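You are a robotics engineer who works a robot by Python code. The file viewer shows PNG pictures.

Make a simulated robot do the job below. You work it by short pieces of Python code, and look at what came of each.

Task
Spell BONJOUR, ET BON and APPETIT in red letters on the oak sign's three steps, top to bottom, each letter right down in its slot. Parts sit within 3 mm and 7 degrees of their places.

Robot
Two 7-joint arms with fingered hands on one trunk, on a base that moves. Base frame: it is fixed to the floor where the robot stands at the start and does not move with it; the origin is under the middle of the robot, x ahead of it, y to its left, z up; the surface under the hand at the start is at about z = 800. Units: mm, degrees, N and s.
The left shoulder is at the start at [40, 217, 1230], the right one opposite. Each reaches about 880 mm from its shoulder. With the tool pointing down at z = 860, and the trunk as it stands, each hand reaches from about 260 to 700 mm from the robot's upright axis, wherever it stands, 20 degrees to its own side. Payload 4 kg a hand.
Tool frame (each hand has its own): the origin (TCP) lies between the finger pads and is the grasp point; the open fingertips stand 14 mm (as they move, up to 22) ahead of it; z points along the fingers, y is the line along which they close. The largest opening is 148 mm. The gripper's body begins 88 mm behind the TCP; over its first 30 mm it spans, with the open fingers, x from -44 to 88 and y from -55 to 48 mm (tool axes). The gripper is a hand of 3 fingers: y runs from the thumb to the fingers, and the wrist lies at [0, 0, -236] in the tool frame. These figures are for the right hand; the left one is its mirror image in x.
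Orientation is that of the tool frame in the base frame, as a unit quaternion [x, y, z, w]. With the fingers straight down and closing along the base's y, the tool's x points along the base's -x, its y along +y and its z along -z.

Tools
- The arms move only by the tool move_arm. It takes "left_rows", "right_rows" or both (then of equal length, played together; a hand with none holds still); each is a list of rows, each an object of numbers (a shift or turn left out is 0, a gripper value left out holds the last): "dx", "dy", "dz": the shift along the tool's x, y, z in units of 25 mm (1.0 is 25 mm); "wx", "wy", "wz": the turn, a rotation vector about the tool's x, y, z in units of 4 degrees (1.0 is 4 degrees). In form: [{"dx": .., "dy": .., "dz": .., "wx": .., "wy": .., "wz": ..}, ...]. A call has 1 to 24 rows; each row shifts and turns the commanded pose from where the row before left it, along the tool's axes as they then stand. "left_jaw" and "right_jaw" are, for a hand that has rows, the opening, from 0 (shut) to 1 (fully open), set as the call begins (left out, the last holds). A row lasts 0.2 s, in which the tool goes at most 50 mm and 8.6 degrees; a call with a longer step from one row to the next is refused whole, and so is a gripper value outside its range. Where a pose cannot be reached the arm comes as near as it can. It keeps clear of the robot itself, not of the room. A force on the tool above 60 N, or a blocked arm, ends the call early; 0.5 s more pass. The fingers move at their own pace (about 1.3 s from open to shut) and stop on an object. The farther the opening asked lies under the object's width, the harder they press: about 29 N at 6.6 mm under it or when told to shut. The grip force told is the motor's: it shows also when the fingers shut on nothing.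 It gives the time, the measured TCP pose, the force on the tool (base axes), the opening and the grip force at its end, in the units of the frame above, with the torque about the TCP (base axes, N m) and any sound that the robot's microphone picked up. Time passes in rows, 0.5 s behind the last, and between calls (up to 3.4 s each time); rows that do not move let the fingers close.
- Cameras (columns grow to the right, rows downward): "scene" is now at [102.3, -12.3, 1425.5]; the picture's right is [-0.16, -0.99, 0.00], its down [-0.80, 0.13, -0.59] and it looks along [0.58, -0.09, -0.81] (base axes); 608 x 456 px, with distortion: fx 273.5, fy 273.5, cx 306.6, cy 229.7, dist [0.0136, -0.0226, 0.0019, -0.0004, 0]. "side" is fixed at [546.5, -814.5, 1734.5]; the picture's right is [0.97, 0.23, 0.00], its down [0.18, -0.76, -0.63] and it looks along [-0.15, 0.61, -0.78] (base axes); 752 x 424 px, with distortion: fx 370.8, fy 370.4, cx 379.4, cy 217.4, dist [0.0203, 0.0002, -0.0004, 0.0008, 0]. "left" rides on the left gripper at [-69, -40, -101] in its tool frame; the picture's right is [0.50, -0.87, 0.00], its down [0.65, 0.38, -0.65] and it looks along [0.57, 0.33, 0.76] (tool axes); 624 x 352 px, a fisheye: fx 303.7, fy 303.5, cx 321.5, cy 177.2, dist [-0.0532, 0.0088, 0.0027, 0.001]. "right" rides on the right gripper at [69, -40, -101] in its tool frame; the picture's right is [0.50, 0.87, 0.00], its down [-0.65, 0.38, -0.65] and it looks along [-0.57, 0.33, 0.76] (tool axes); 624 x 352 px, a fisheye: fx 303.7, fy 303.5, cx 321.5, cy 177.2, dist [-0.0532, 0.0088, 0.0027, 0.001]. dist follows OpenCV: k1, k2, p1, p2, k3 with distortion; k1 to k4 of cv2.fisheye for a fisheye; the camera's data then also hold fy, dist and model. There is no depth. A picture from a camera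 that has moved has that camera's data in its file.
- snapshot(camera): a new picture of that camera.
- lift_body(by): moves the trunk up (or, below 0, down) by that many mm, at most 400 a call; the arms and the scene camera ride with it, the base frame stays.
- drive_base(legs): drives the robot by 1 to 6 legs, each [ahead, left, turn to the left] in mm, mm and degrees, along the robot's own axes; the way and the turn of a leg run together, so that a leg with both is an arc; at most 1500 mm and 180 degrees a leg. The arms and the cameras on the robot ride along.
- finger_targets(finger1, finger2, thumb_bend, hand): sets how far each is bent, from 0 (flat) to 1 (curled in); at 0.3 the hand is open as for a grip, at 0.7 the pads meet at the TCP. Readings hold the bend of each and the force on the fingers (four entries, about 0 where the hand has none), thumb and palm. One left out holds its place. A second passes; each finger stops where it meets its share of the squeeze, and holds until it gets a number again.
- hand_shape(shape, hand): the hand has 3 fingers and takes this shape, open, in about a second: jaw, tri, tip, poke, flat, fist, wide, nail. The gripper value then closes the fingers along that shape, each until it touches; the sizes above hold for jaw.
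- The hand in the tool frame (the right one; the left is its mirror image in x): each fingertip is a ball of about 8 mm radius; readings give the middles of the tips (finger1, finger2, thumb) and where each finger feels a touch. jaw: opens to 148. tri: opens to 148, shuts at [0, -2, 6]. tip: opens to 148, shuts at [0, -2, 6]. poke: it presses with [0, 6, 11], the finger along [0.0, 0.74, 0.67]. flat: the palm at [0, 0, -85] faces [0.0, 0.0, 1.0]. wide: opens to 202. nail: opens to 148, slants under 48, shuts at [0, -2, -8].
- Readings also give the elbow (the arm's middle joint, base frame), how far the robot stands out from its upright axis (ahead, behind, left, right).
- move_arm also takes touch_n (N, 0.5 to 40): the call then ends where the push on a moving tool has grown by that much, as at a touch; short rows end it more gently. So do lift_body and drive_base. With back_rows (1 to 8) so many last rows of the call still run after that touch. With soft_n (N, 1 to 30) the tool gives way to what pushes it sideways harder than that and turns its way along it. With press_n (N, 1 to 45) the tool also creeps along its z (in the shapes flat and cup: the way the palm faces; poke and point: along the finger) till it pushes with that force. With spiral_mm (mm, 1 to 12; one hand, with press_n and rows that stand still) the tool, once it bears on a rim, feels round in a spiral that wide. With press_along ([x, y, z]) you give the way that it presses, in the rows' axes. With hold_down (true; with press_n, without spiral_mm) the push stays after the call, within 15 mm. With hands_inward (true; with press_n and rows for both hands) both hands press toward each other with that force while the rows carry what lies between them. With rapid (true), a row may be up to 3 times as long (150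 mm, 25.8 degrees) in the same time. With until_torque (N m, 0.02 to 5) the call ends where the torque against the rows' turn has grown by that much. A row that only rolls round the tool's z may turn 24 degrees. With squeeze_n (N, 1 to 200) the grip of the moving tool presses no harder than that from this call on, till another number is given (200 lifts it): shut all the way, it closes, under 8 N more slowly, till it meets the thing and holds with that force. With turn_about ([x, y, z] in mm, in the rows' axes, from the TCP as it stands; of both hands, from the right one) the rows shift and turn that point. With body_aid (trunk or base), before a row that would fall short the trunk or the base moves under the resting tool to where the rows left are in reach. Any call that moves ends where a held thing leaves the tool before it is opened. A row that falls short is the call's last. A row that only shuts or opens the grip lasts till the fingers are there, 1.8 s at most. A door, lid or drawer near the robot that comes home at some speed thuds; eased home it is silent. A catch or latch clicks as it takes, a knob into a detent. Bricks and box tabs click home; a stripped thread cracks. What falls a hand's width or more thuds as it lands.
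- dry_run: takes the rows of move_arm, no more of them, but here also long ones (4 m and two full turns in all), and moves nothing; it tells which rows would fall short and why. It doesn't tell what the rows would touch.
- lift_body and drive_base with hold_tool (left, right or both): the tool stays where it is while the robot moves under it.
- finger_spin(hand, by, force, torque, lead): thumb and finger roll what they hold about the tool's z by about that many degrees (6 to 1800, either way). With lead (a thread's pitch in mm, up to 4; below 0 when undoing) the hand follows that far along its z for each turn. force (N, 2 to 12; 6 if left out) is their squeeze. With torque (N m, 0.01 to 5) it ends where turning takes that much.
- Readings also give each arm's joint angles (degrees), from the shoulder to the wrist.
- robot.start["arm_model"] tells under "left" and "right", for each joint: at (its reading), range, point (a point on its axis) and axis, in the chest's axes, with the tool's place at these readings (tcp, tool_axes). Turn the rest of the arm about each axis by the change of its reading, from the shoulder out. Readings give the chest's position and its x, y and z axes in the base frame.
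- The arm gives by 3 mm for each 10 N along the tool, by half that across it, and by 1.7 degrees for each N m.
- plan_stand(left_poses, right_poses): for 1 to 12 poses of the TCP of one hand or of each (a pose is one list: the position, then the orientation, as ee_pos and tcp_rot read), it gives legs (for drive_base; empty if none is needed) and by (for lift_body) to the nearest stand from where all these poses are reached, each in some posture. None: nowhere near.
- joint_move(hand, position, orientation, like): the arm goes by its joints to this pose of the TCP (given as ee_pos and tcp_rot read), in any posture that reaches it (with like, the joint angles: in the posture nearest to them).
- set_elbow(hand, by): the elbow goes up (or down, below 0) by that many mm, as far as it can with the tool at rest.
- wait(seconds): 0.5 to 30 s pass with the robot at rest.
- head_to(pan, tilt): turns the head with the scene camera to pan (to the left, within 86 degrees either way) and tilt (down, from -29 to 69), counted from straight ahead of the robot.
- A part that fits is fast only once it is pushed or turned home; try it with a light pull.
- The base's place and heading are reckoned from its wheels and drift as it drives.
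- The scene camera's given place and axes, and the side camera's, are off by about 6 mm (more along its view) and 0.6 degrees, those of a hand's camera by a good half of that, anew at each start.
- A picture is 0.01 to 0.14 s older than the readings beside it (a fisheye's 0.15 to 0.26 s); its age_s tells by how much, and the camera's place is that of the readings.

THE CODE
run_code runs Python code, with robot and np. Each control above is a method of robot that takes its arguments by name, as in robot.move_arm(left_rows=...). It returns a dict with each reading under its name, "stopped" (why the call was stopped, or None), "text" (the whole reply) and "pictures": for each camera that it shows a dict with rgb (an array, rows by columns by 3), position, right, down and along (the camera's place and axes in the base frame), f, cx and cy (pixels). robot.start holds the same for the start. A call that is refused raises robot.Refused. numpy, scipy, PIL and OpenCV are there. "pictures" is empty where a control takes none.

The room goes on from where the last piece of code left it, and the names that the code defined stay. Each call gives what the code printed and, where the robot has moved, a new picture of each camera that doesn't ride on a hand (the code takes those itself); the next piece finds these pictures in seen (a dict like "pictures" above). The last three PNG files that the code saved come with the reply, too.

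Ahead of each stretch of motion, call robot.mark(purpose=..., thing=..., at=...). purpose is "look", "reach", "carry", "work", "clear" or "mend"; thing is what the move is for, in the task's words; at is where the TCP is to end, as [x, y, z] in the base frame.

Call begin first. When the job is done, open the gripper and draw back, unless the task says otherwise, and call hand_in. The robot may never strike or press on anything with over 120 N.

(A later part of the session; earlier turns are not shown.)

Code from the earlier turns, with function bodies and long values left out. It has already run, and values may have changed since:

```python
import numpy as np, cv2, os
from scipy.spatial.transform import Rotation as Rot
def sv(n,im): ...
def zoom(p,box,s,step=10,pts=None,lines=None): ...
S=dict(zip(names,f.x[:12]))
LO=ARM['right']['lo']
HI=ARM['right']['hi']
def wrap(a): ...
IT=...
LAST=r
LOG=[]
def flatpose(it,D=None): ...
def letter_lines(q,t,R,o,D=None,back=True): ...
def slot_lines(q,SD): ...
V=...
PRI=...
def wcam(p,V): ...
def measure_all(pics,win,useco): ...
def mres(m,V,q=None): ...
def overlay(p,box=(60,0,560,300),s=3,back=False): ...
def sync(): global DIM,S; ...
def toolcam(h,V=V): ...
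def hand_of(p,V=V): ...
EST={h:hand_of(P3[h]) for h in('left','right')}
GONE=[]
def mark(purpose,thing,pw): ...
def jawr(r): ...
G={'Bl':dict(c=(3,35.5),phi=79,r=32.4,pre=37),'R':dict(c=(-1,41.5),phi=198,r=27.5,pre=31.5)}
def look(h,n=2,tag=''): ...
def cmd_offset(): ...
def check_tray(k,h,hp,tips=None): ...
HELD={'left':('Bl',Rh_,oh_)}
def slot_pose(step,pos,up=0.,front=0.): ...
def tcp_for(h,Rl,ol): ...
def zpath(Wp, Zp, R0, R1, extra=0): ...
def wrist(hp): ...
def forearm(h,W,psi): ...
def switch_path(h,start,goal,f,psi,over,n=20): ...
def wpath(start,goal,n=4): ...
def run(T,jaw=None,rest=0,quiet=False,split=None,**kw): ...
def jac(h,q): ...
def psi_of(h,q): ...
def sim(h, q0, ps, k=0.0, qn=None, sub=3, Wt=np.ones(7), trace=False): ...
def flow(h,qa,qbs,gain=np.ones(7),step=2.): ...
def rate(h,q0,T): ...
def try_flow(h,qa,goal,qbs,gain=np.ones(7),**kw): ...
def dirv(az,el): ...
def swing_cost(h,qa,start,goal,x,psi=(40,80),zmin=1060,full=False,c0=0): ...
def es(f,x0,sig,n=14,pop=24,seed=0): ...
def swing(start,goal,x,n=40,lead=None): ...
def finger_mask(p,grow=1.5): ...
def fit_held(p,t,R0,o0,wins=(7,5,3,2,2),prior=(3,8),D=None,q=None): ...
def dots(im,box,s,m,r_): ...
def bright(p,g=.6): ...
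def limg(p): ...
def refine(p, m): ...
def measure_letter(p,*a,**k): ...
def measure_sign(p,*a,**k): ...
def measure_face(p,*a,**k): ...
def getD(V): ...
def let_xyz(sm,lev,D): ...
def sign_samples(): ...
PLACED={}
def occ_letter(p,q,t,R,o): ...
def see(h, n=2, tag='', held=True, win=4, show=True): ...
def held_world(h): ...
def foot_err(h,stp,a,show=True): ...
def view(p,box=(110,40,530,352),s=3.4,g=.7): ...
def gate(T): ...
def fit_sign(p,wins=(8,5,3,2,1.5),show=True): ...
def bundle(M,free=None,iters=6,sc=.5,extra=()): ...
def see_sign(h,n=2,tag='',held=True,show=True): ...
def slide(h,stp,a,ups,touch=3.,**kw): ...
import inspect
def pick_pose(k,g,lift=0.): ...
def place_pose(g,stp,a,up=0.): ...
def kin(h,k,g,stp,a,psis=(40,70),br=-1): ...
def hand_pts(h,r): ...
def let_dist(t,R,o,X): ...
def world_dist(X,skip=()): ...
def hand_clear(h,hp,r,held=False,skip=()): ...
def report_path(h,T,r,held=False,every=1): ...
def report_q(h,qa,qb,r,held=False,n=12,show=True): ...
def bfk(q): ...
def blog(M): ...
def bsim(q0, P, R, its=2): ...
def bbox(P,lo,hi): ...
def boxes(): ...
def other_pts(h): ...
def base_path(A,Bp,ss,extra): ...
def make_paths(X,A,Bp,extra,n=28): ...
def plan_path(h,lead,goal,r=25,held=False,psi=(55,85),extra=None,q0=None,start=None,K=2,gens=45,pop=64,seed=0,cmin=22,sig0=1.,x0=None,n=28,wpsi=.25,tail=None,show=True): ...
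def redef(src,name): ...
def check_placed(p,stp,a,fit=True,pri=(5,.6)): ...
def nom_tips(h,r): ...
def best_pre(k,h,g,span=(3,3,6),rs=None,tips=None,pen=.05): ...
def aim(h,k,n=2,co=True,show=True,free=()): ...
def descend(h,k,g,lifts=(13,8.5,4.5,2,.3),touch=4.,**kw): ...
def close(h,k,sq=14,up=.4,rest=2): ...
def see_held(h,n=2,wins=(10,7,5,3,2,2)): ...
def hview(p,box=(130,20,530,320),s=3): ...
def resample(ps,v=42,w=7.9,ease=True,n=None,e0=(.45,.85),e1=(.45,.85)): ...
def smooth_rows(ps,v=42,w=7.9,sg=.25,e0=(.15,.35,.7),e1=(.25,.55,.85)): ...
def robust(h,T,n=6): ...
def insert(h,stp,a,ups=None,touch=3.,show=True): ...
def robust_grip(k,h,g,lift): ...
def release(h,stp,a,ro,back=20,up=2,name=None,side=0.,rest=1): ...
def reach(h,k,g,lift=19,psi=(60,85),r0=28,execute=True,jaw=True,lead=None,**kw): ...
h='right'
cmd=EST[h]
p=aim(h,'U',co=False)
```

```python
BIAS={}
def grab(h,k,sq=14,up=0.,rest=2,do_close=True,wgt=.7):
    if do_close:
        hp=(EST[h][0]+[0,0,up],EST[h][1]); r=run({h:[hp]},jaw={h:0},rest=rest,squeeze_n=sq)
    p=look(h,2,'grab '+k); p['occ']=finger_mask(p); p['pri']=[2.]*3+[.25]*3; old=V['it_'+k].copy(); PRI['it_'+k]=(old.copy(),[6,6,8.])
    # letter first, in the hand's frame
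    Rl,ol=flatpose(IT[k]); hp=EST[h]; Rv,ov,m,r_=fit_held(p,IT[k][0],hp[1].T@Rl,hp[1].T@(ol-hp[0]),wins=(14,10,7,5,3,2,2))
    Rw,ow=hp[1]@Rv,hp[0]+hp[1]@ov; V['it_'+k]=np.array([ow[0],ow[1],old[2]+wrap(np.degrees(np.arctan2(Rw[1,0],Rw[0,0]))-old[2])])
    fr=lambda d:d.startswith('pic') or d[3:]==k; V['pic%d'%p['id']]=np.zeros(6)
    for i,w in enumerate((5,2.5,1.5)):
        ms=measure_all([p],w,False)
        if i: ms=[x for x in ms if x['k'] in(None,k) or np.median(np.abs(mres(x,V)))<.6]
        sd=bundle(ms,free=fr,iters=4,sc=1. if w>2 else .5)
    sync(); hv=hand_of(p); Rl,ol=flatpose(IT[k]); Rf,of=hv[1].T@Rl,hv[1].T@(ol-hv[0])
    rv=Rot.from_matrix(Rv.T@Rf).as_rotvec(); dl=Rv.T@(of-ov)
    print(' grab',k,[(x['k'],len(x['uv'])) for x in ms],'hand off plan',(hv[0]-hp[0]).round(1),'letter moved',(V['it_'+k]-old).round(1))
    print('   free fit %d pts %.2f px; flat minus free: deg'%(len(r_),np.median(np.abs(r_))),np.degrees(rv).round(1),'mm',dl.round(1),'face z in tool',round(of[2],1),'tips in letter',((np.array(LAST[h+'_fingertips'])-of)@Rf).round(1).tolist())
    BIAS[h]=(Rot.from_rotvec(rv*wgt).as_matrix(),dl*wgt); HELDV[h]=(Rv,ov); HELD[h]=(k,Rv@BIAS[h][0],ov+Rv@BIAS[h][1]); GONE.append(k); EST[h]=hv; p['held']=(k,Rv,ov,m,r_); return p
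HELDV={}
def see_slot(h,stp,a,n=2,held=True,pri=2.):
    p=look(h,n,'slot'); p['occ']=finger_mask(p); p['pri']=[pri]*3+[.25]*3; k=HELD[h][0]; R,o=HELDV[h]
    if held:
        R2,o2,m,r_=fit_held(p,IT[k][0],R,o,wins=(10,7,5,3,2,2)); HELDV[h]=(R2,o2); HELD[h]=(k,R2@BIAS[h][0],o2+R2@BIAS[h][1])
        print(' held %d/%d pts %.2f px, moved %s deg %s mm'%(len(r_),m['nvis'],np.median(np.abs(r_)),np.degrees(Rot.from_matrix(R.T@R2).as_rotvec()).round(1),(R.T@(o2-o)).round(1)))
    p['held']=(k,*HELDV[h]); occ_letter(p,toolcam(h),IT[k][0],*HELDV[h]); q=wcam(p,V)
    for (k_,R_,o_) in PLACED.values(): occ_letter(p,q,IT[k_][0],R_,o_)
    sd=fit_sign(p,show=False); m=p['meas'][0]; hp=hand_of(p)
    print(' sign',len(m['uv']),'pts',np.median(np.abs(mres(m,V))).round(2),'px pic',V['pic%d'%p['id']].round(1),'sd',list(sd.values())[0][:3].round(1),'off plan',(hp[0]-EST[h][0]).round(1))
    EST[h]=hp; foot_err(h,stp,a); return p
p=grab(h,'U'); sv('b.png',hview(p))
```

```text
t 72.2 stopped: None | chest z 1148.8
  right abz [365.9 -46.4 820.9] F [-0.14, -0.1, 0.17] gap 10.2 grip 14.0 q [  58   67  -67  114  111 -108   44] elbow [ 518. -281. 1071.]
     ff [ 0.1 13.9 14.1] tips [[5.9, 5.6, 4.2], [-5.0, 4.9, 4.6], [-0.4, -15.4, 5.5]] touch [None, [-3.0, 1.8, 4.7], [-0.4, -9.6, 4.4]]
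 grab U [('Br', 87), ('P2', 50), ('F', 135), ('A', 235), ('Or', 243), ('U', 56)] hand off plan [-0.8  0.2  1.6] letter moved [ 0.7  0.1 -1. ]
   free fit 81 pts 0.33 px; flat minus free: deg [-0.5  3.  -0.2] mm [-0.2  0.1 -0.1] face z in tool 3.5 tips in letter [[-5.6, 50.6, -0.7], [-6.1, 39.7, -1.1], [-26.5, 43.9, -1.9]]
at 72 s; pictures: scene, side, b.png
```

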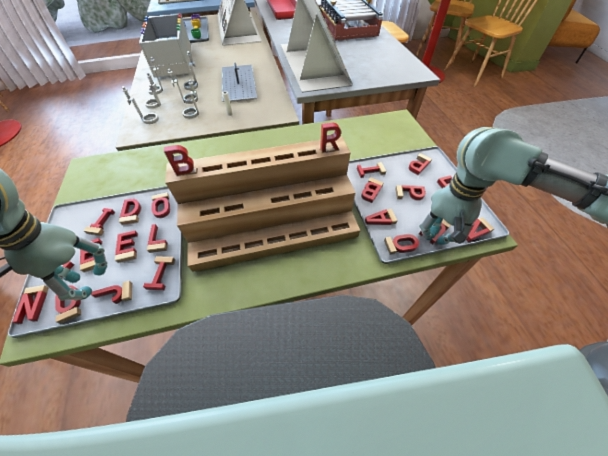

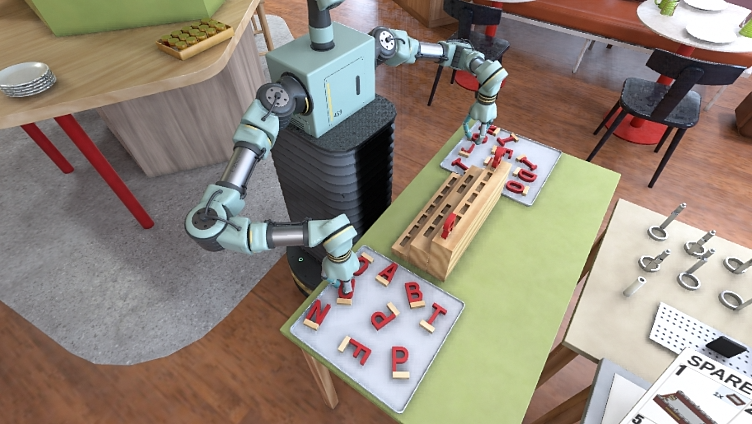

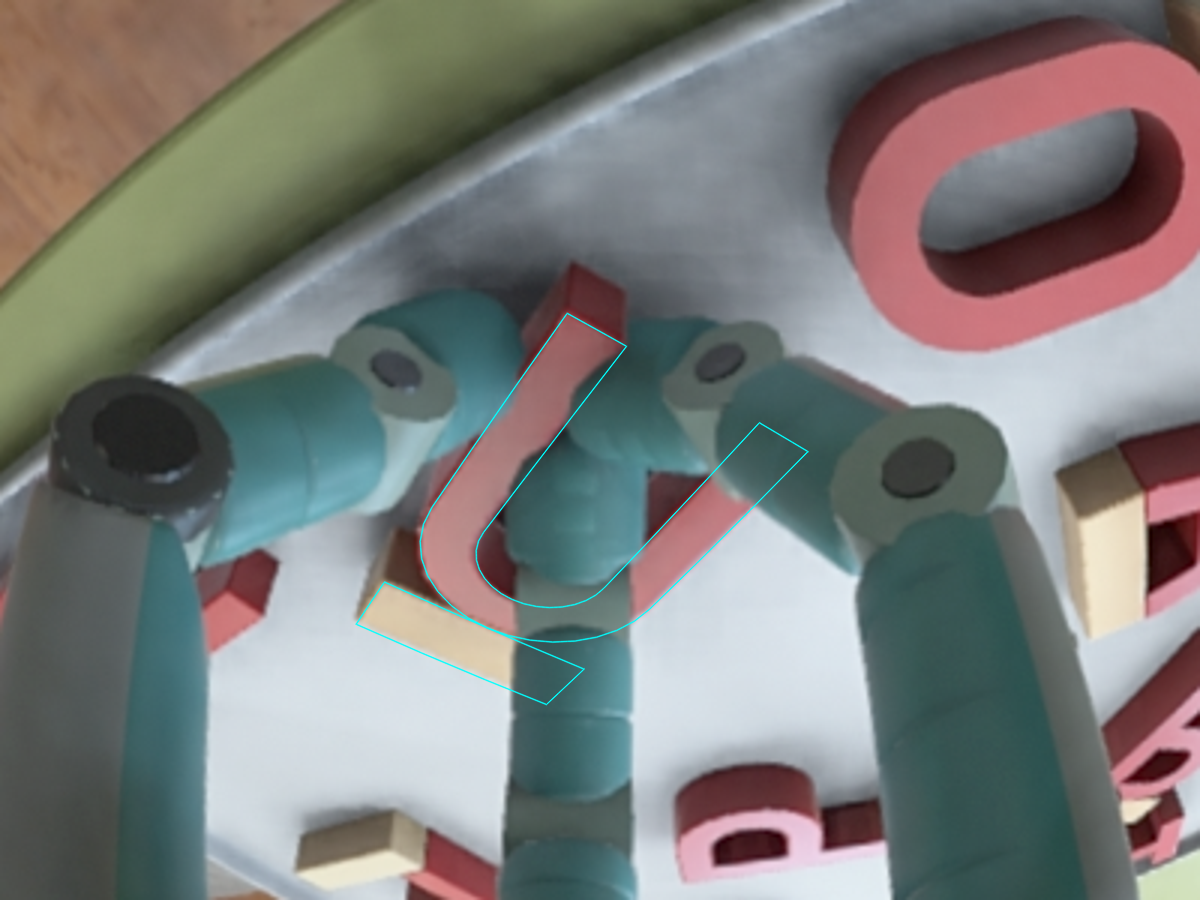

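```python
print(LAST['right_bend'])
def plan_carry(h,stp,a,psi=(45,80),up=20,lift=22,r=None,tail=12,**kw):
    s0=EST[h]; goal=tcp_for(h,*slot_pose(stp,a,up)); pre=tcp_for(h,*slot_pose(stp,a,up+tail*.6,tail*.8)); r=np.linalg.norm(np.array(LAST[h+'_fingertips'])[:,:2],axis=1) if r is None else r
    kw.setdefault('gens',70); pl=plan_path(h,[(s0[0]+[0,0,lift],s0[1])],pre,r=r,held=True,psi=psi,K=3,tail=[goal],**kw); T=smooth_rows(pl['ps']); Q=report_path(h,T,r,held=True,every=3)
    hc=[hand_clear(h,hp,r,True) for hp in T]; print('min clearance',min(hc[1:]),'rows',len(T),'min margin',np.minimum(Q-LO,HI-Q).min(0).round(),'max step',np.abs(np.diff(Q,axis=0)).max().round()); return T
def carry(h,T,stp,a):
    gate({h:T}); mark('carry','letter '+IT[HELD[h][0]][0],tcp_for(h,*slot_pose(stp,a,0))[0]); r=run({h:T},rest=3,split=None if len(T)<=21 else [len(T)-3] if len(T)<=27 else None)
    p=see_slot(h,stp,a); sv('b.png',view(p,s=3)); return p
T=plan_carry(h,2,2,psi=(26,36),extra=0,wpsi=.4); robust(h,T,3)
```

```text
[0.71, 0.71, 0.66]
cost 25.9 {'rows': 17.4, 'len': 5.8, 'joints': 2.5, 'bend': 0.1} psi 36 extra 0 q [ 31  17 -45 134   0 -90 159] x [ 52  10  87  -8   9  30   4  14  -8  -5   2  -5   3 -10  -3   1   1   1]
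0 [367 -46 826] z [ 0. -0. -1.] [  59   67  -67  114  112 -109   45] psi 86 arm (180, 59) hand (5.7, 'table') err 0
3 [320 -25 869] z [-0.15  0.1  -0.98] [  62   67  -64  118  115 -102   53] psi 82 arm (182, 101) hand (35.9, 'Or') err 0
6 [232  21 927] z [-0.35  0.29 -0.89] [ 65  62 -59 122 110 -91  72] psi 76 arm (173, 94) hand (36.0, 'sign') err 1
9 [155  55 977] z [-0.46  0.53 -0.71] [ 62  56 -55 129  91 -79  95] psi 71 arm (159, 67) hand (29.7, 'sign') err 1
12 [ 104   72 1014] z [-0.49  0.73 -0.48] [ 55  48 -50 137  66 -78 121] psi 64 arm (137, 74) hand (22.7, 'sign') err 1
15 [  82   89 1034] z [-0.39  0.88 -0.25] [ 44  36 -45 141  42 -86 142] psi 54 arm (87, 71) hand (22.2, '@R') err 1
18 [  85  112 1035] z [-0.17  0.98 -0.08] [ 34  23 -44 138  16 -90 153] psi 41 arm (50, 45) hand (14.0, '@R') err 1
21 [  91  130 1025] z [-0.02  1.   -0.  ] [ 30  17 -44 131  -1 -86 159] psi 35 arm (44, 36) hand (6.4, 'sign') err 1
min clearance (6.4, 'sign') rows 22 min margin [96. 40. 80.  3. 49. 54. 13.] max step 9.0
    [ 31  18 -45 131  -2 -87 160] psi 36 max step 9.0 max q7 160.0
    [ 29  18 -45 132  -1 -85 158] psi 35 max step 9.0 max q7 158.0
    [ 30  17 -45 131  -1 -87 160] psi 35 max step 9.0 max q7 160.0
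at 72 s; pictures: none, as the robot has not moved
```

```python
p=carry(h,T,2,2)
```

```text
t 78.6 stopped: None | chest z 1148.0
  right abz [  91.6  129.5 1026.4] F [0.18, -0.51, -0.07] gap 10.6 grip 14.0 q [ 25  12 -37 132  -2 -81 148] elbow [ 253. -232.  832.]
     ff [ 0.   0.1 13.7] tips [[5.9, 5.6, 4.2], [-5.1, 5.1, 3.2], [-0.4, -15.4, 5.5]] touch [None, None, [-0.6, -9.6, 5.2]]
 held 76/79 pts 0.31 px, moved [0.5 0.3 0.1] deg [-0.9  2.1  1.4] mm
 sign 108 pts 0.08 px pic [-0.6  0.6 -1.   0.2 -0.1  0. ] sd [0.5 0.4 0.4] off plan [-0.9 -1.6  0.2]
    foot bottom vs slot mouth (a,b,z) [-1.8 -2.2  8.9] tilt about a,b,z [ 1.1 -0.3  0.5]
at 79 s; pictures: scene, side, b.png
```

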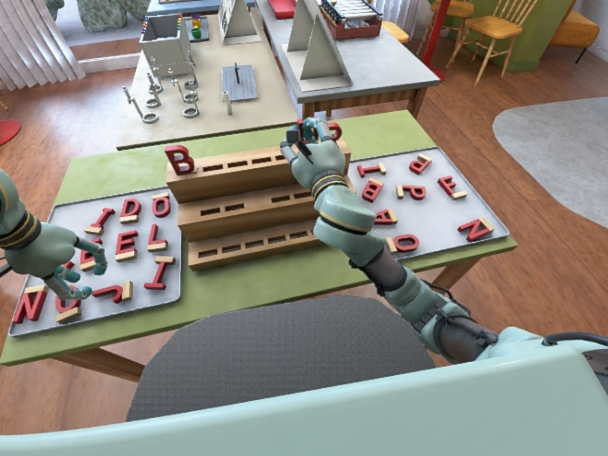

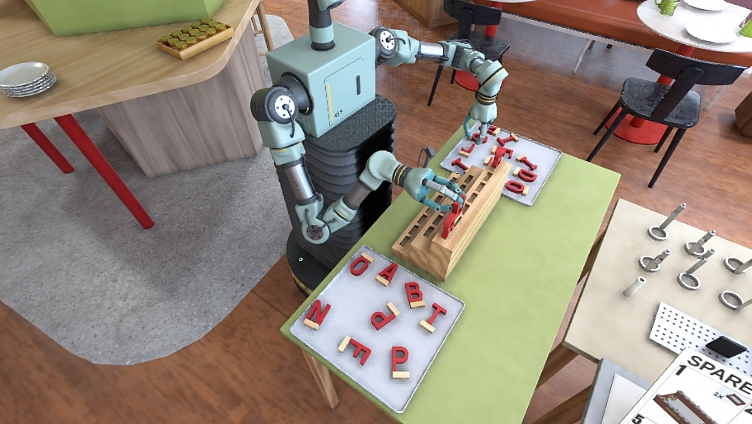

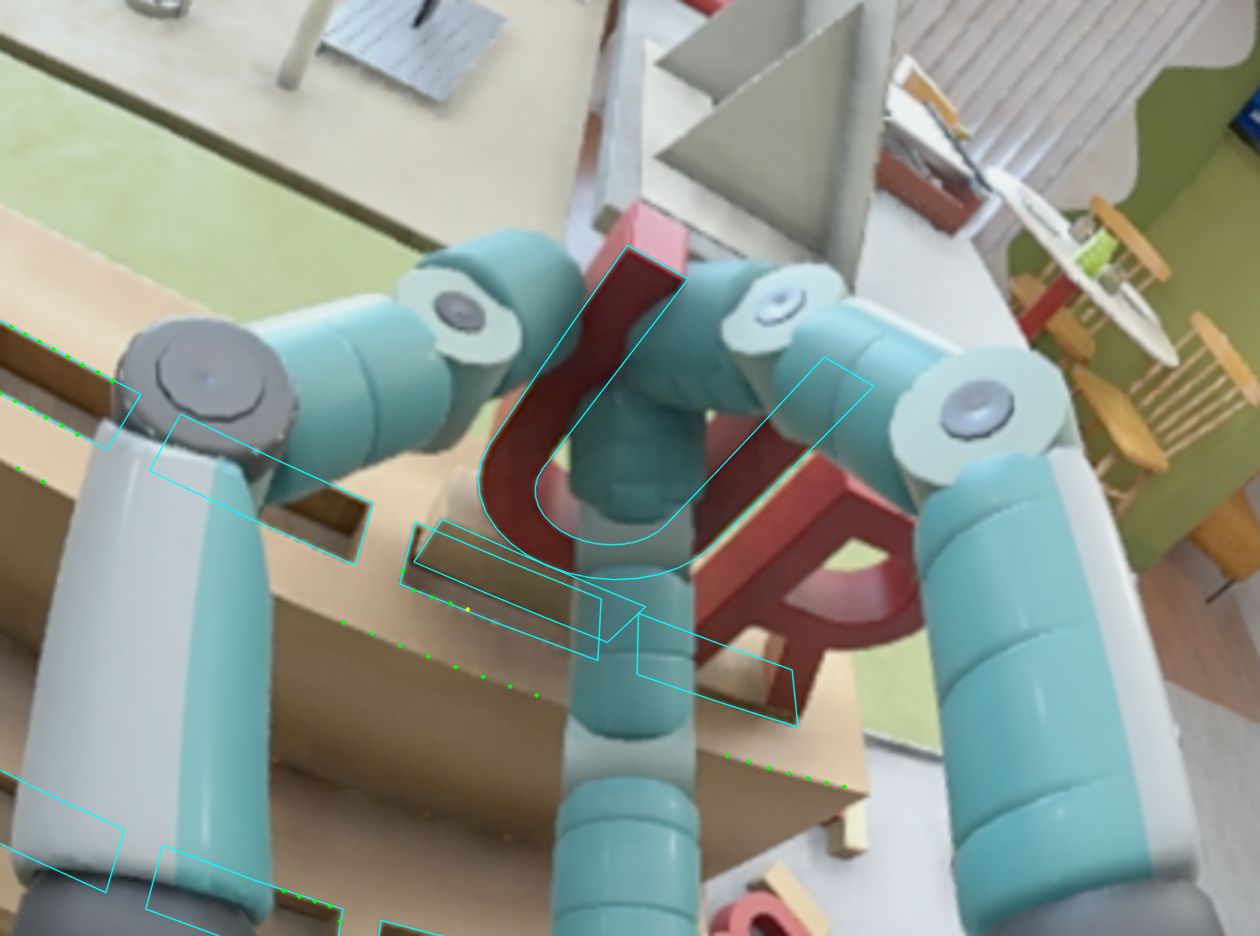

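```python
pg=[x for x in LOG if x.get('tag')=='grab U'][-1]; Rg,og=pg['held'][1:3]
p['occ']=finger_mask(p)
for pr in((3,8),(.3,2),(.1,1),(.05,.3)):
    R2,o2,m,r_=fit_held(p,'U',Rg,og,wins=(5,3,2,2),prior=pr); HELD[h]=('U',R2@BIAS[h][0],o2+R2@BIAS[h][1])
    print(pr,len(r_),np.sqrt((np.clip(r_,-1,1)**2).mean()).round(2),np.degrees(Rot.from_matrix(Rg.T@R2).as_rotvec()).round(1),(Rg.T@(o2-og)).round(1)); foot_err(h,2,2)
box=(250,80,430,280)
sv('a.png',np.hstack([zoom(bright(x,.7),box,4,0,lines=letter_lines(toolcam(h),'U',Rg,og,back=False)) for x in(pg,p)]))
```

```text
(3, 8) 77 0.51 [-0.8 -1.7 -0.1] [-0.5  0.7  0.5]
    foot bottom vs slot mouth (a,b,z) [-1.2 -1.6  7.4] tilt about a,b,z [-0.1  0.  -1.6]
(0.3, 2) 76 0.5 [-0.8 -1.7 -0.1] [-0.5  0.6  0.5]
    foot bottom vs slot mouth (a,b,z) [-1.2 -1.6  7.3] tilt about a,b,z [-0.1  0.  -1.6]
(0.1, 1) 74 0.5 [-0.7 -1.6 -0.1] [-0.5  0.6  0.4]
    foot bottom vs slot mouth (a,b,z) [-1.2 -1.5  7.3] tilt about a,b,z [-0.1  0.  -1.5]
(0.05, 0.3) 75 0.51 [-0.8 -1.7 -0.1] [-0.5  0.6  0.4]
    foot bottom vs slot mouth (a,b,z) [-1.2 -1.5  7.3] tilt about a,b,z [-0.1  0.  -1.5]
at 79 s; pictures: a.png
```

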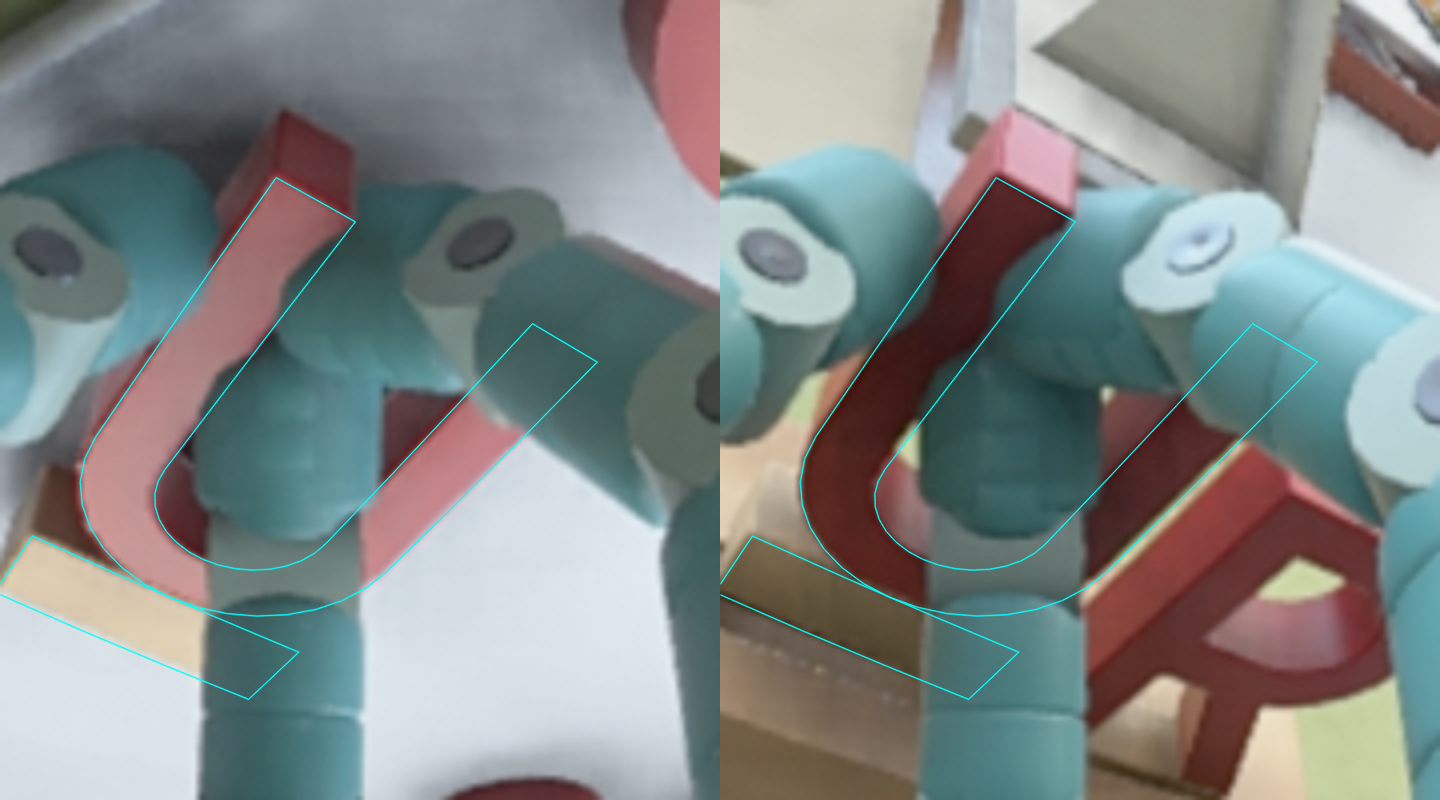

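```python
def mixpose(A,B,f=.5): return A[0]@Rot.from_rotvec(f*Rot.from_matrix(A[0].T@B[0]).as_rotvec()).as_matrix(),A[1]+f*(B[1]-A[1])
def set_held(h,R,o): HELDV[h]=(R,o); HELD[h]=(HELD[h][0],R@BIAS[h][0],o+R@BIAS[h][1])
redef(inspect.getsource(see_slot).replace("wins=(10,7,5,3,2,2))","wins=(8,5,3,2,2),prior=(.15,1.))"),'see_slot')
set_held(h,*mixpose((Rg,og),(R2,o2))); foot_err(h,2,2)
UPS=[18,16,14.5,13,11,8.5,5.5,3,1.5,.3,-.7,-1.7,-2.7]
r=insert(h,2,2)
p=see_slot(h,2,2,held=False); sv('b.png',view(p,s=3))
```

```text
foot bottom vs slot mouth (a,b,z) [-1.  -1.2  7. ] tilt about a,b,z [ 0.3 -0.1 -0.7]
t 80.6 stopped: stopped in row 8 (right hand): the force on the tool changed by as much as was asked; the commanded pose now lies on the row's line, as far along as the tool got | chest z 1148.0
  right abz [  92.   132.2 1017. ] F [0.2, 0.4, -0.7] gap 10.6 grip 14.6 q [ 24  13 -37 131  -2 -79 147] elbow [ 255. -237.  830.]
     ff [ 0.  0. 14.] tips [[5.9, 5.6, 4.2], [-5.1, 5.1, 3.2], [-0.4, -15.4, 5.5]] touch [None, None, [0.3, -9.8, 5.5]]
!! right stopped in row 8 (right hand): the force on the tool changed by as much as was asked; the commanded pose now lies on the row's line, as far along as the tool got off by [ 0.85  2.3  14.68]
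   went down 9.4 -> foot bottom at -2.4
 sign 116 pts 0.08 px pic [-0.   1.7 -0.6  0.2 -0.1 -0. ] sd [0.4 0.3 0.4] off plan [ 0.  -2.5 -0.8]
    foot bottom vs slot mouth (a,b,z) [ 0.9 -0.5 -2.5] tilt about a,b,z [-0.3  0.  -0.2]
at 81 s; pictures: scene, side, b.png
```

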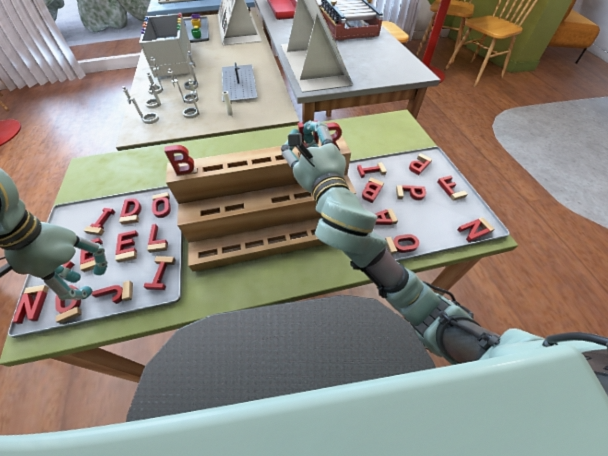

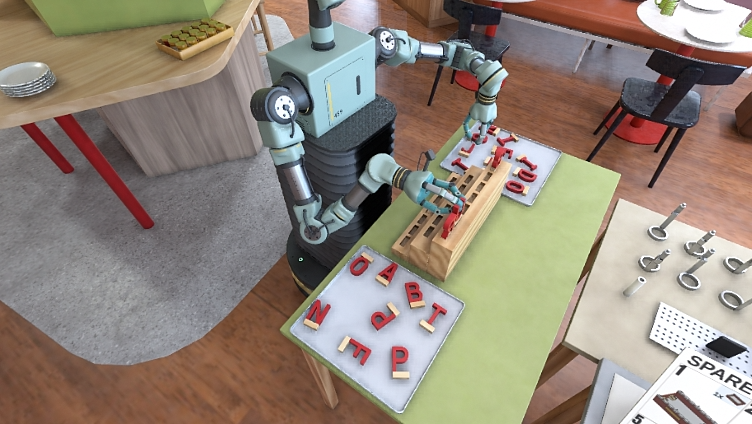

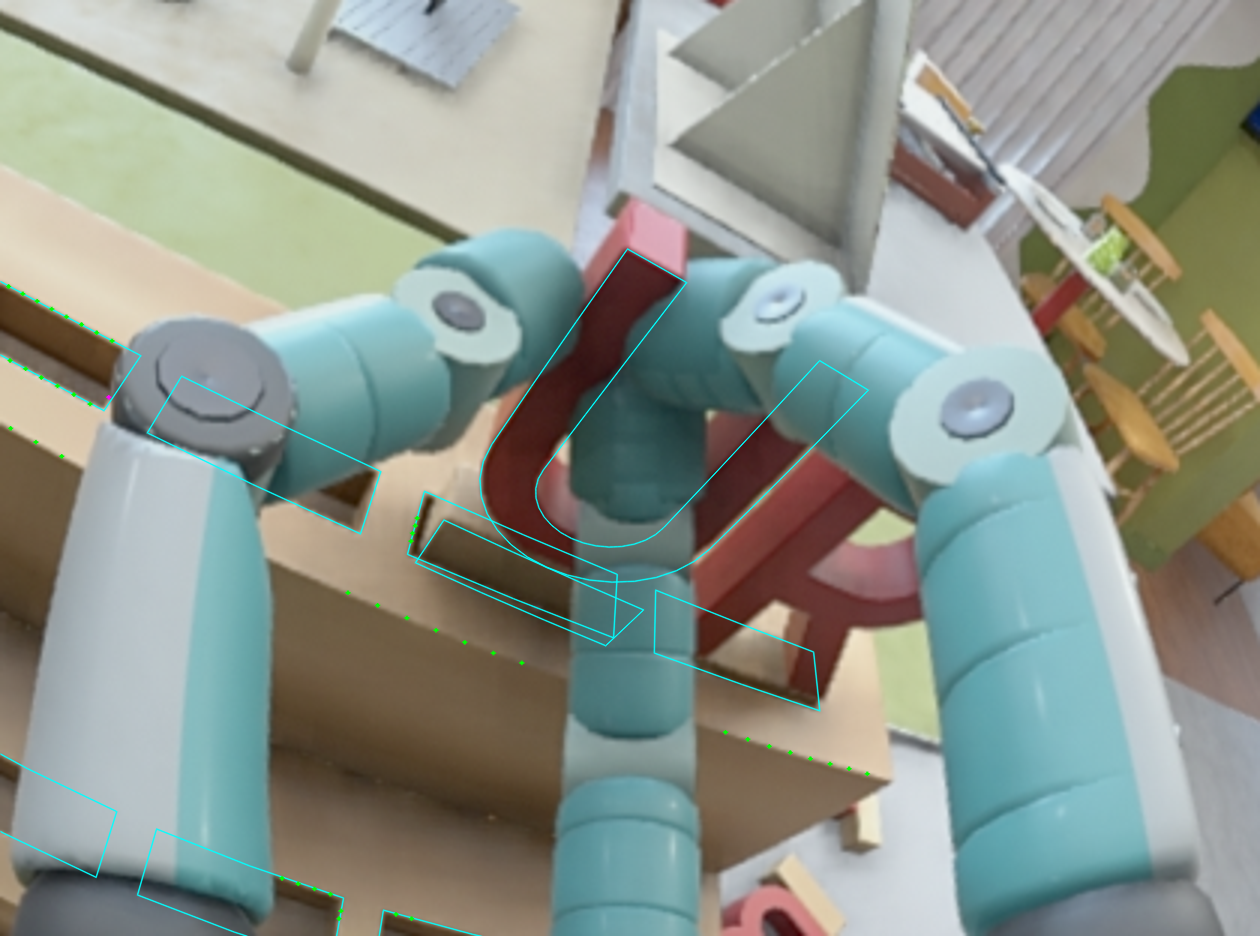

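```python
p0=p; p=look(h,4); p['occ']=finger_mask(p); V['pic%d'%p['id']]=V['pic%d'%p0['id']].copy()
for pr in((3,8),(.15,3),(.15,1)):
    R2,o2,m,r_=fit_held(p,'U',*HELDV[h],wins=(5,3,2,2),prior=pr); sv_=HELD[h]; HELD[h]=('U',R2@BIAS[h][0],o2+R2@BIAS[h][1])
    print(pr,len(r_),np.sqrt((np.clip(r_,-1,1)**2).mean()).round(2),np.degrees(Rot.from_matrix(HELDV[h][0].T@R2).as_rotvec()).round(1),(Rg.T@(o2-HELDV[h][1])).round(1)); foot_err(h,2,2); HELD[h]=sv_
box=(215,160,305,250)
sv('a.png',np.hstack([zoom(bright(p,.6),box,9,0),zoom(bright(p,.6),box,9,0,lines=letter_lines(toolcam(h),'U',R2,o2,back=True)+slot_lines(wcam(p,V),S))]))
```

```text
(3, 8) 64 0.35 [1.8 2.5 0.9] [-0.5  2.5  0.8]
    foot bottom vs slot mouth (a,b,z) [ 0.3 -0.9  0.2] tilt about a,b,z [ 1.5 -0.9  2.3]
(0.15, 3) 67 0.4 [0.6 0.7 0.6] [-0.1  1.  -0.2]
    foot bottom vs slot mouth (a,b,z) [ 0.9 -0.2 -1.4] tilt about a,b,z [ 0.3 -0.6  0.5]
(0.15, 1) 67 0.4 [0.6 0.6 0.6] [-0.1  0.9 -0.2]
    foot bottom vs slot mouth (a,b,z) [ 0.9 -0.1 -1.5] tilt about a,b,z [ 0.3 -0.6  0.4]
at 81 s; pictures: a.png
```

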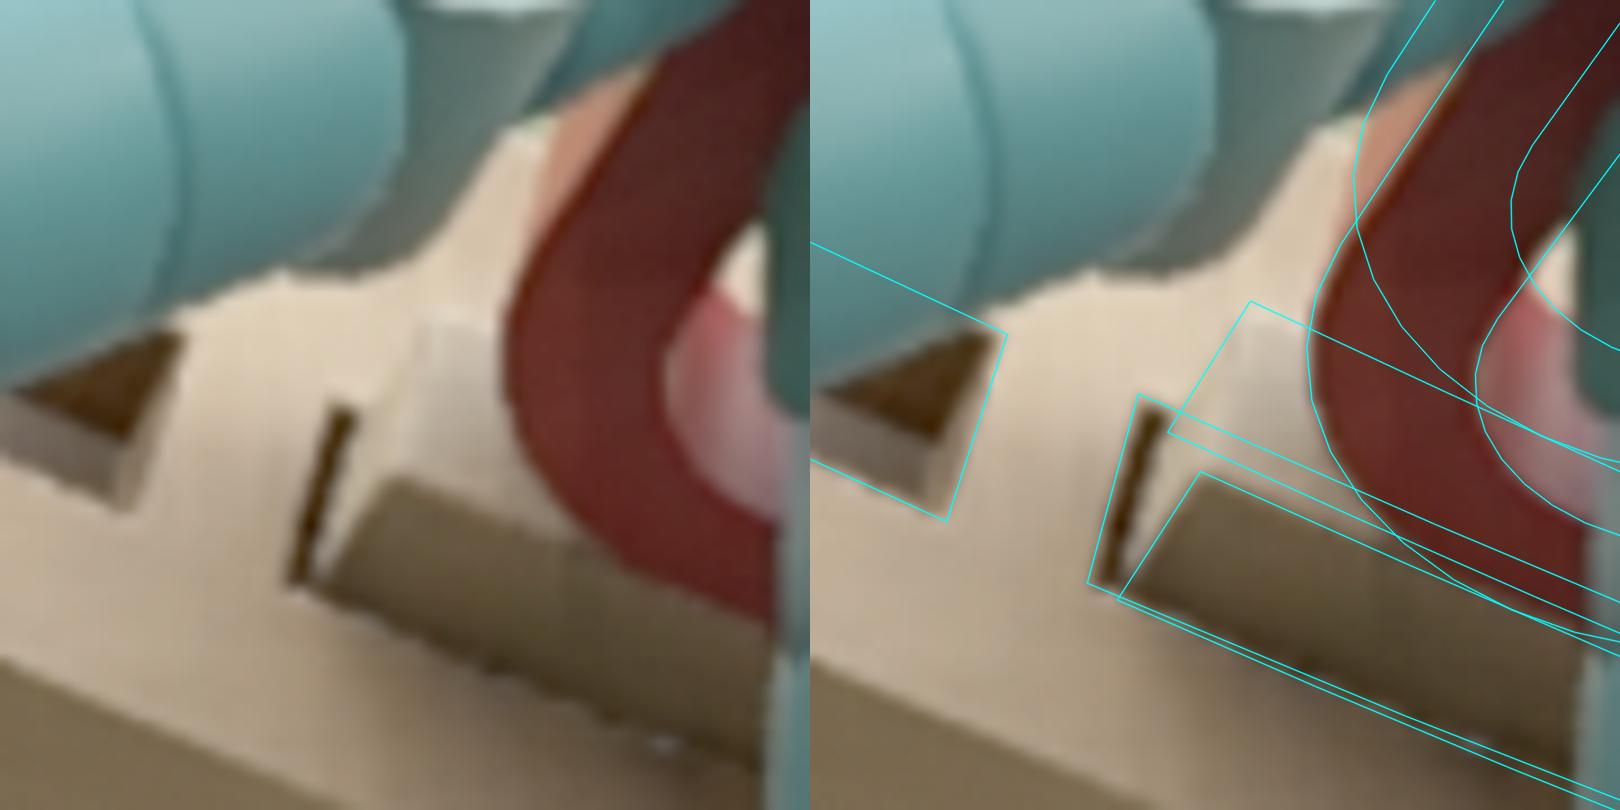

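```python
set_held(h,R2,o2); foot_err(h,2,2)
r=insert(h,2,2,ups=[12.6,12,10.5,8.5,5.5,3,1.5,.3,-.7,-1.7,-2.7])
p=see_slot(h,2,2,held=False); sv('b.png',view(p,s=3))
```

```text
foot bottom vs slot mouth (a,b,z) [ 0.9 -0.1 -1.5] tilt about a,b,z [ 0.3 -0.6  0.4]
t 82.2 stopped: stopped in row 6 (right hand): the force on the tool changed by as much as was asked; the commanded pose now lies on the row's line, as far along as the tool got | chest z 1148.0
  right abz [  91.9  132.7 1016.5] F [0.2, -0.4, -0.2] gap 10.7 grip 14.1 q [ 24  12 -36 131  -2 -79 147] elbow [ 254. -239.  827.]
     ff [ 0.1  0.  13.8] tips [[6.1, 4.0, 4.1], [-4.1, 5.5, 3.9], [-0.4, -15.4, 5.5]] touch [None, None, [1.1, -10.4, 4.9]]
!! right stopped in row 6 (right hand): the force on the tool changed by as much as was asked; the commanded pose now lies on the row's line, as far along as the tool got off by [ 0.24  2.49 14.98]
   went down 0.5 -> foot bottom at -2.0
 sign 110 pts 0.08 px pic [ 1.1  2.  -2.   0.2 -0.   0. ] sd [0.5 0.3 0.4] off plan [ 0.3 -2.5 -1.2]
    foot bottom vs slot mouth (a,b,z) [ 0.2 -0.  -2.6] tilt about a,b,z [-0.1  0.3  0.4]
at 82 s; pictures: scene, side, b.png
```

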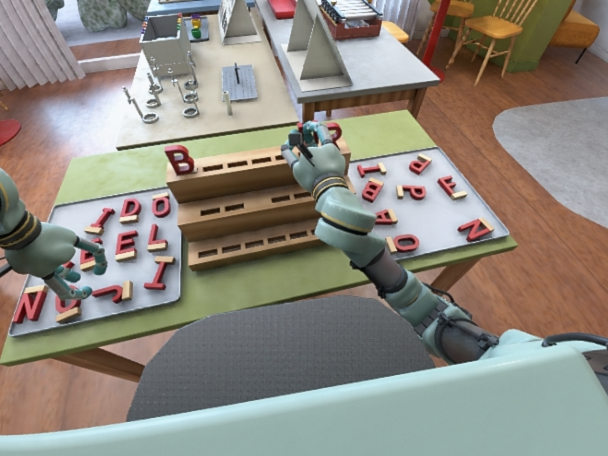

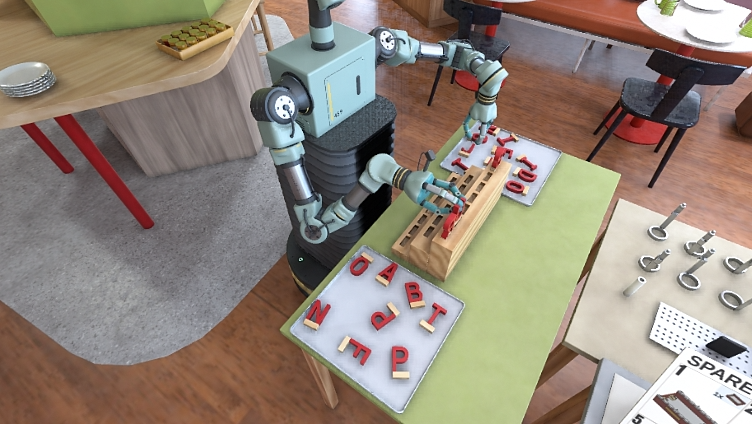

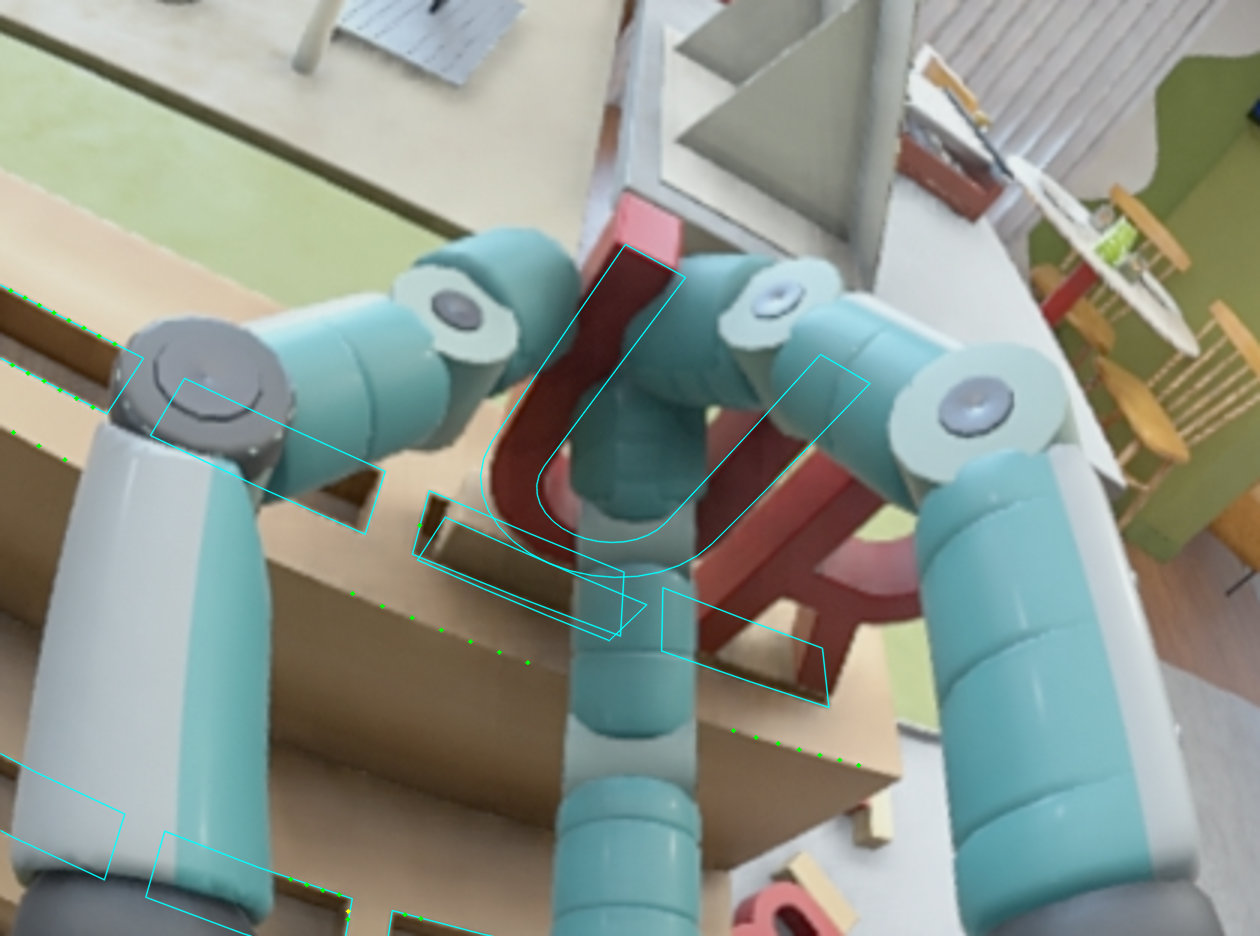

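```python
p0=p; p=look(h,4); p['occ']=finger_mask(p); V['pic%d'%p['id']]=V['pic%d'%p0['id']].copy()
for pr in((3,8),(.15,3),(.15,1)):
    R2,o2,m,r_=fit_held(p,'U',*HELDV[h],wins=(8,5,3,2,2),prior=pr); sv_=HELD[h]; HELD[h]=('U',R2@BIAS[h][0],o2+R2@BIAS[h][1])
    print(pr,len(r_),np.sqrt((np.clip(r_,-1,1)**2).mean()).round(2),np.degrees(Rot.from_matrix(HELDV[h][0].T@R2).as_rotvec()).round(1),(Rg.T@(o2-HELDV[h][1])).round(1)); foot_err(h,2,2); HELD[h]=sv_
box=(215,80,405,260)
sv('a.png',np.hstack([zoom(bright(p,.6),box,4.4,0),zoom(bright(p,.6),box,4.4,0,lines=letter_lines(toolcam(h),'U',R2,o2,back=True)+slot_lines(wcam(p,V),S))]))
print(LAST['text'][LAST['text'].find('right_ee'):][:700])
```

```text
(3, 8) 62 0.36 [1.6 2.2 3.6] [1.4 3.4 1.6]
    foot bottom vs slot mouth (a,b,z) [ 2.1 -1.3  1. ] tilt about a,b,z [ 1.4 -3.4  2.5]
(0.15, 3) 62 0.37 [-0.1 -1.   3.3] [2.  1.2 0.2]
    foot bottom vs slot mouth (a,b,z) [ 3.1 -0.3 -1.5] tilt about a,b,z [-0.3 -3.  -0.6]
(0.15, 1) 63 0.36 [-0.1 -0.9  3.3] [2.  1.2 0.2]
    foot bottom vs slot mouth (a,b,z) [ 3.  -0.3 -1.4] tilt about a,b,z [-0.3 -3.  -0.5]
right_ee_pos: [598.5, -161.5, 1016.5]
right_tcp_rot: [0.7, -0.125, 0.692, 0.126]
right_wrist_force: [0.2, -0.4, -0.2]
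right_torque: [-0.03, 0.0, 0.03]
right_finger_gap: 10.7
right_gripper_force: 14.1
right_shape: jaw
right_bend: [0.71, 0.71, 0.66]
right_finger forces: [0.1, 0.0, 0.0, 0.0, 13.8, 0.0]
right_fingertips: [[6.1, 4.0, 4.1], [-4.1, 5.5, 3.9], [-0.4, -15.4, 5.5]]
right_touch: [-, -, [1.1, -10.4, 4.9]]
right_joint angles: [23.7, 12.1, -36.2, 131.0, -1.8, -78.7, 147.4]
right_elbow: [192.7, -170.8, 826.6]
right joints allow a turn about the tool's z of: [30.0, -360.0]
trunk travel left (down, up): [-320.0, 185.0]
robot x, y, heading: [132.2, 168.3, -27.0]
stands out: [580.0, 276.0, 621
at 82 s; pictures: a.png
```

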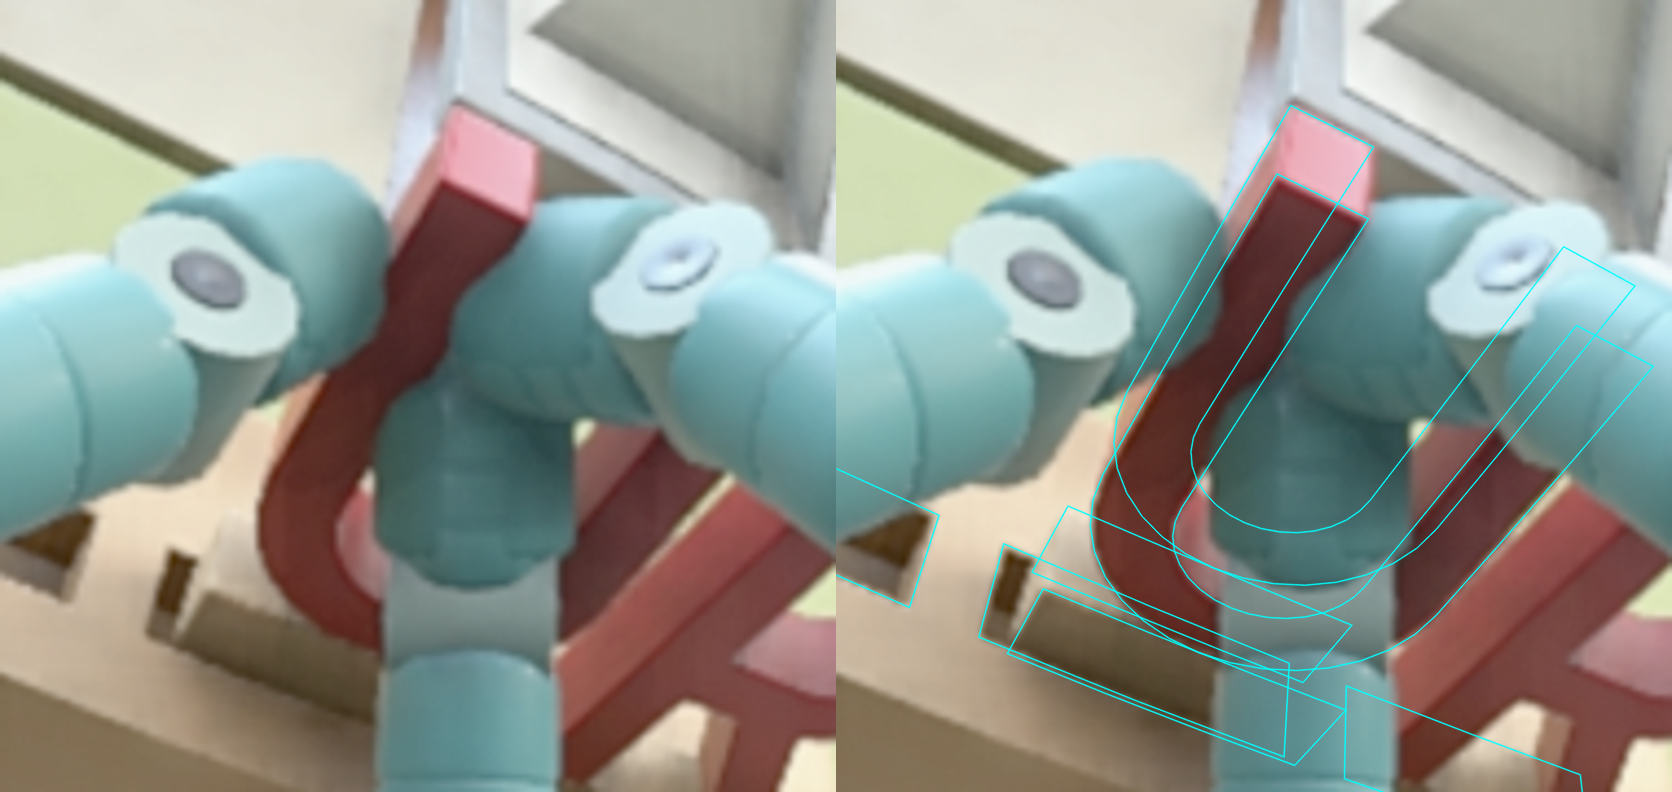

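```python
set_held(h,R2,o2); s0=EST[h]; g1=tcp_for(h,*slot_pose(2,2,17.5))
mark('mend','letter U',tcp_for(h,*slot_pose(2,2,0))[0])
r=run({h:[(s0[0]+[-.3,0,3.5],s0[1]),g1]},rest=3)
p=see_slot(h,2,2,n=4)
box=(215,130,335,260); sv('a.png',np.hstack([zoom(bright(p,.6),box,6,0),zoom(bright(p,.6),box,6,0,lines=letter_lines(toolcam(h),'U',*HELDV[h],back=False)+slot_lines(wcam(p,V),S))]))
```

```text
t 83.4 stopped: None | chest z 1148.0
  right abz [  90.8  131.8 1024.3] F [-0.17, 0.02, -0.11] gap 10.6 grip 14.7 q [ 24  11 -35 132  -1 -78 148] elbow [ 252. -240.  832.]
     ff [ 0.   0.  13.5] tips [[6.1, 4.0, 4.1], [-5.4, 5.1, 4.0], [-0.4, -15.4, 5.5]] touch [None, None, [-0.5, -9.4, 5.0]]
 held 66/72 pts 0.22 px, moved [ 0.8  0.8 -0.7] deg [-0.8  0.9  1.1] mm
 sign 118 pts 0.08 px pic [ 0.8  3.3  0.1  0.2  0.1 -0.3] sd [0.4 0.4 0.4] off plan [ 0.4 -0.1  0.5]
    foot bottom vs slot mouth (a,b,z) [-0.5 -0.8  5.4] tilt about a,b,z [1.  0.4 0.8]
at 83 s; pictures: scene, side, a.png
```

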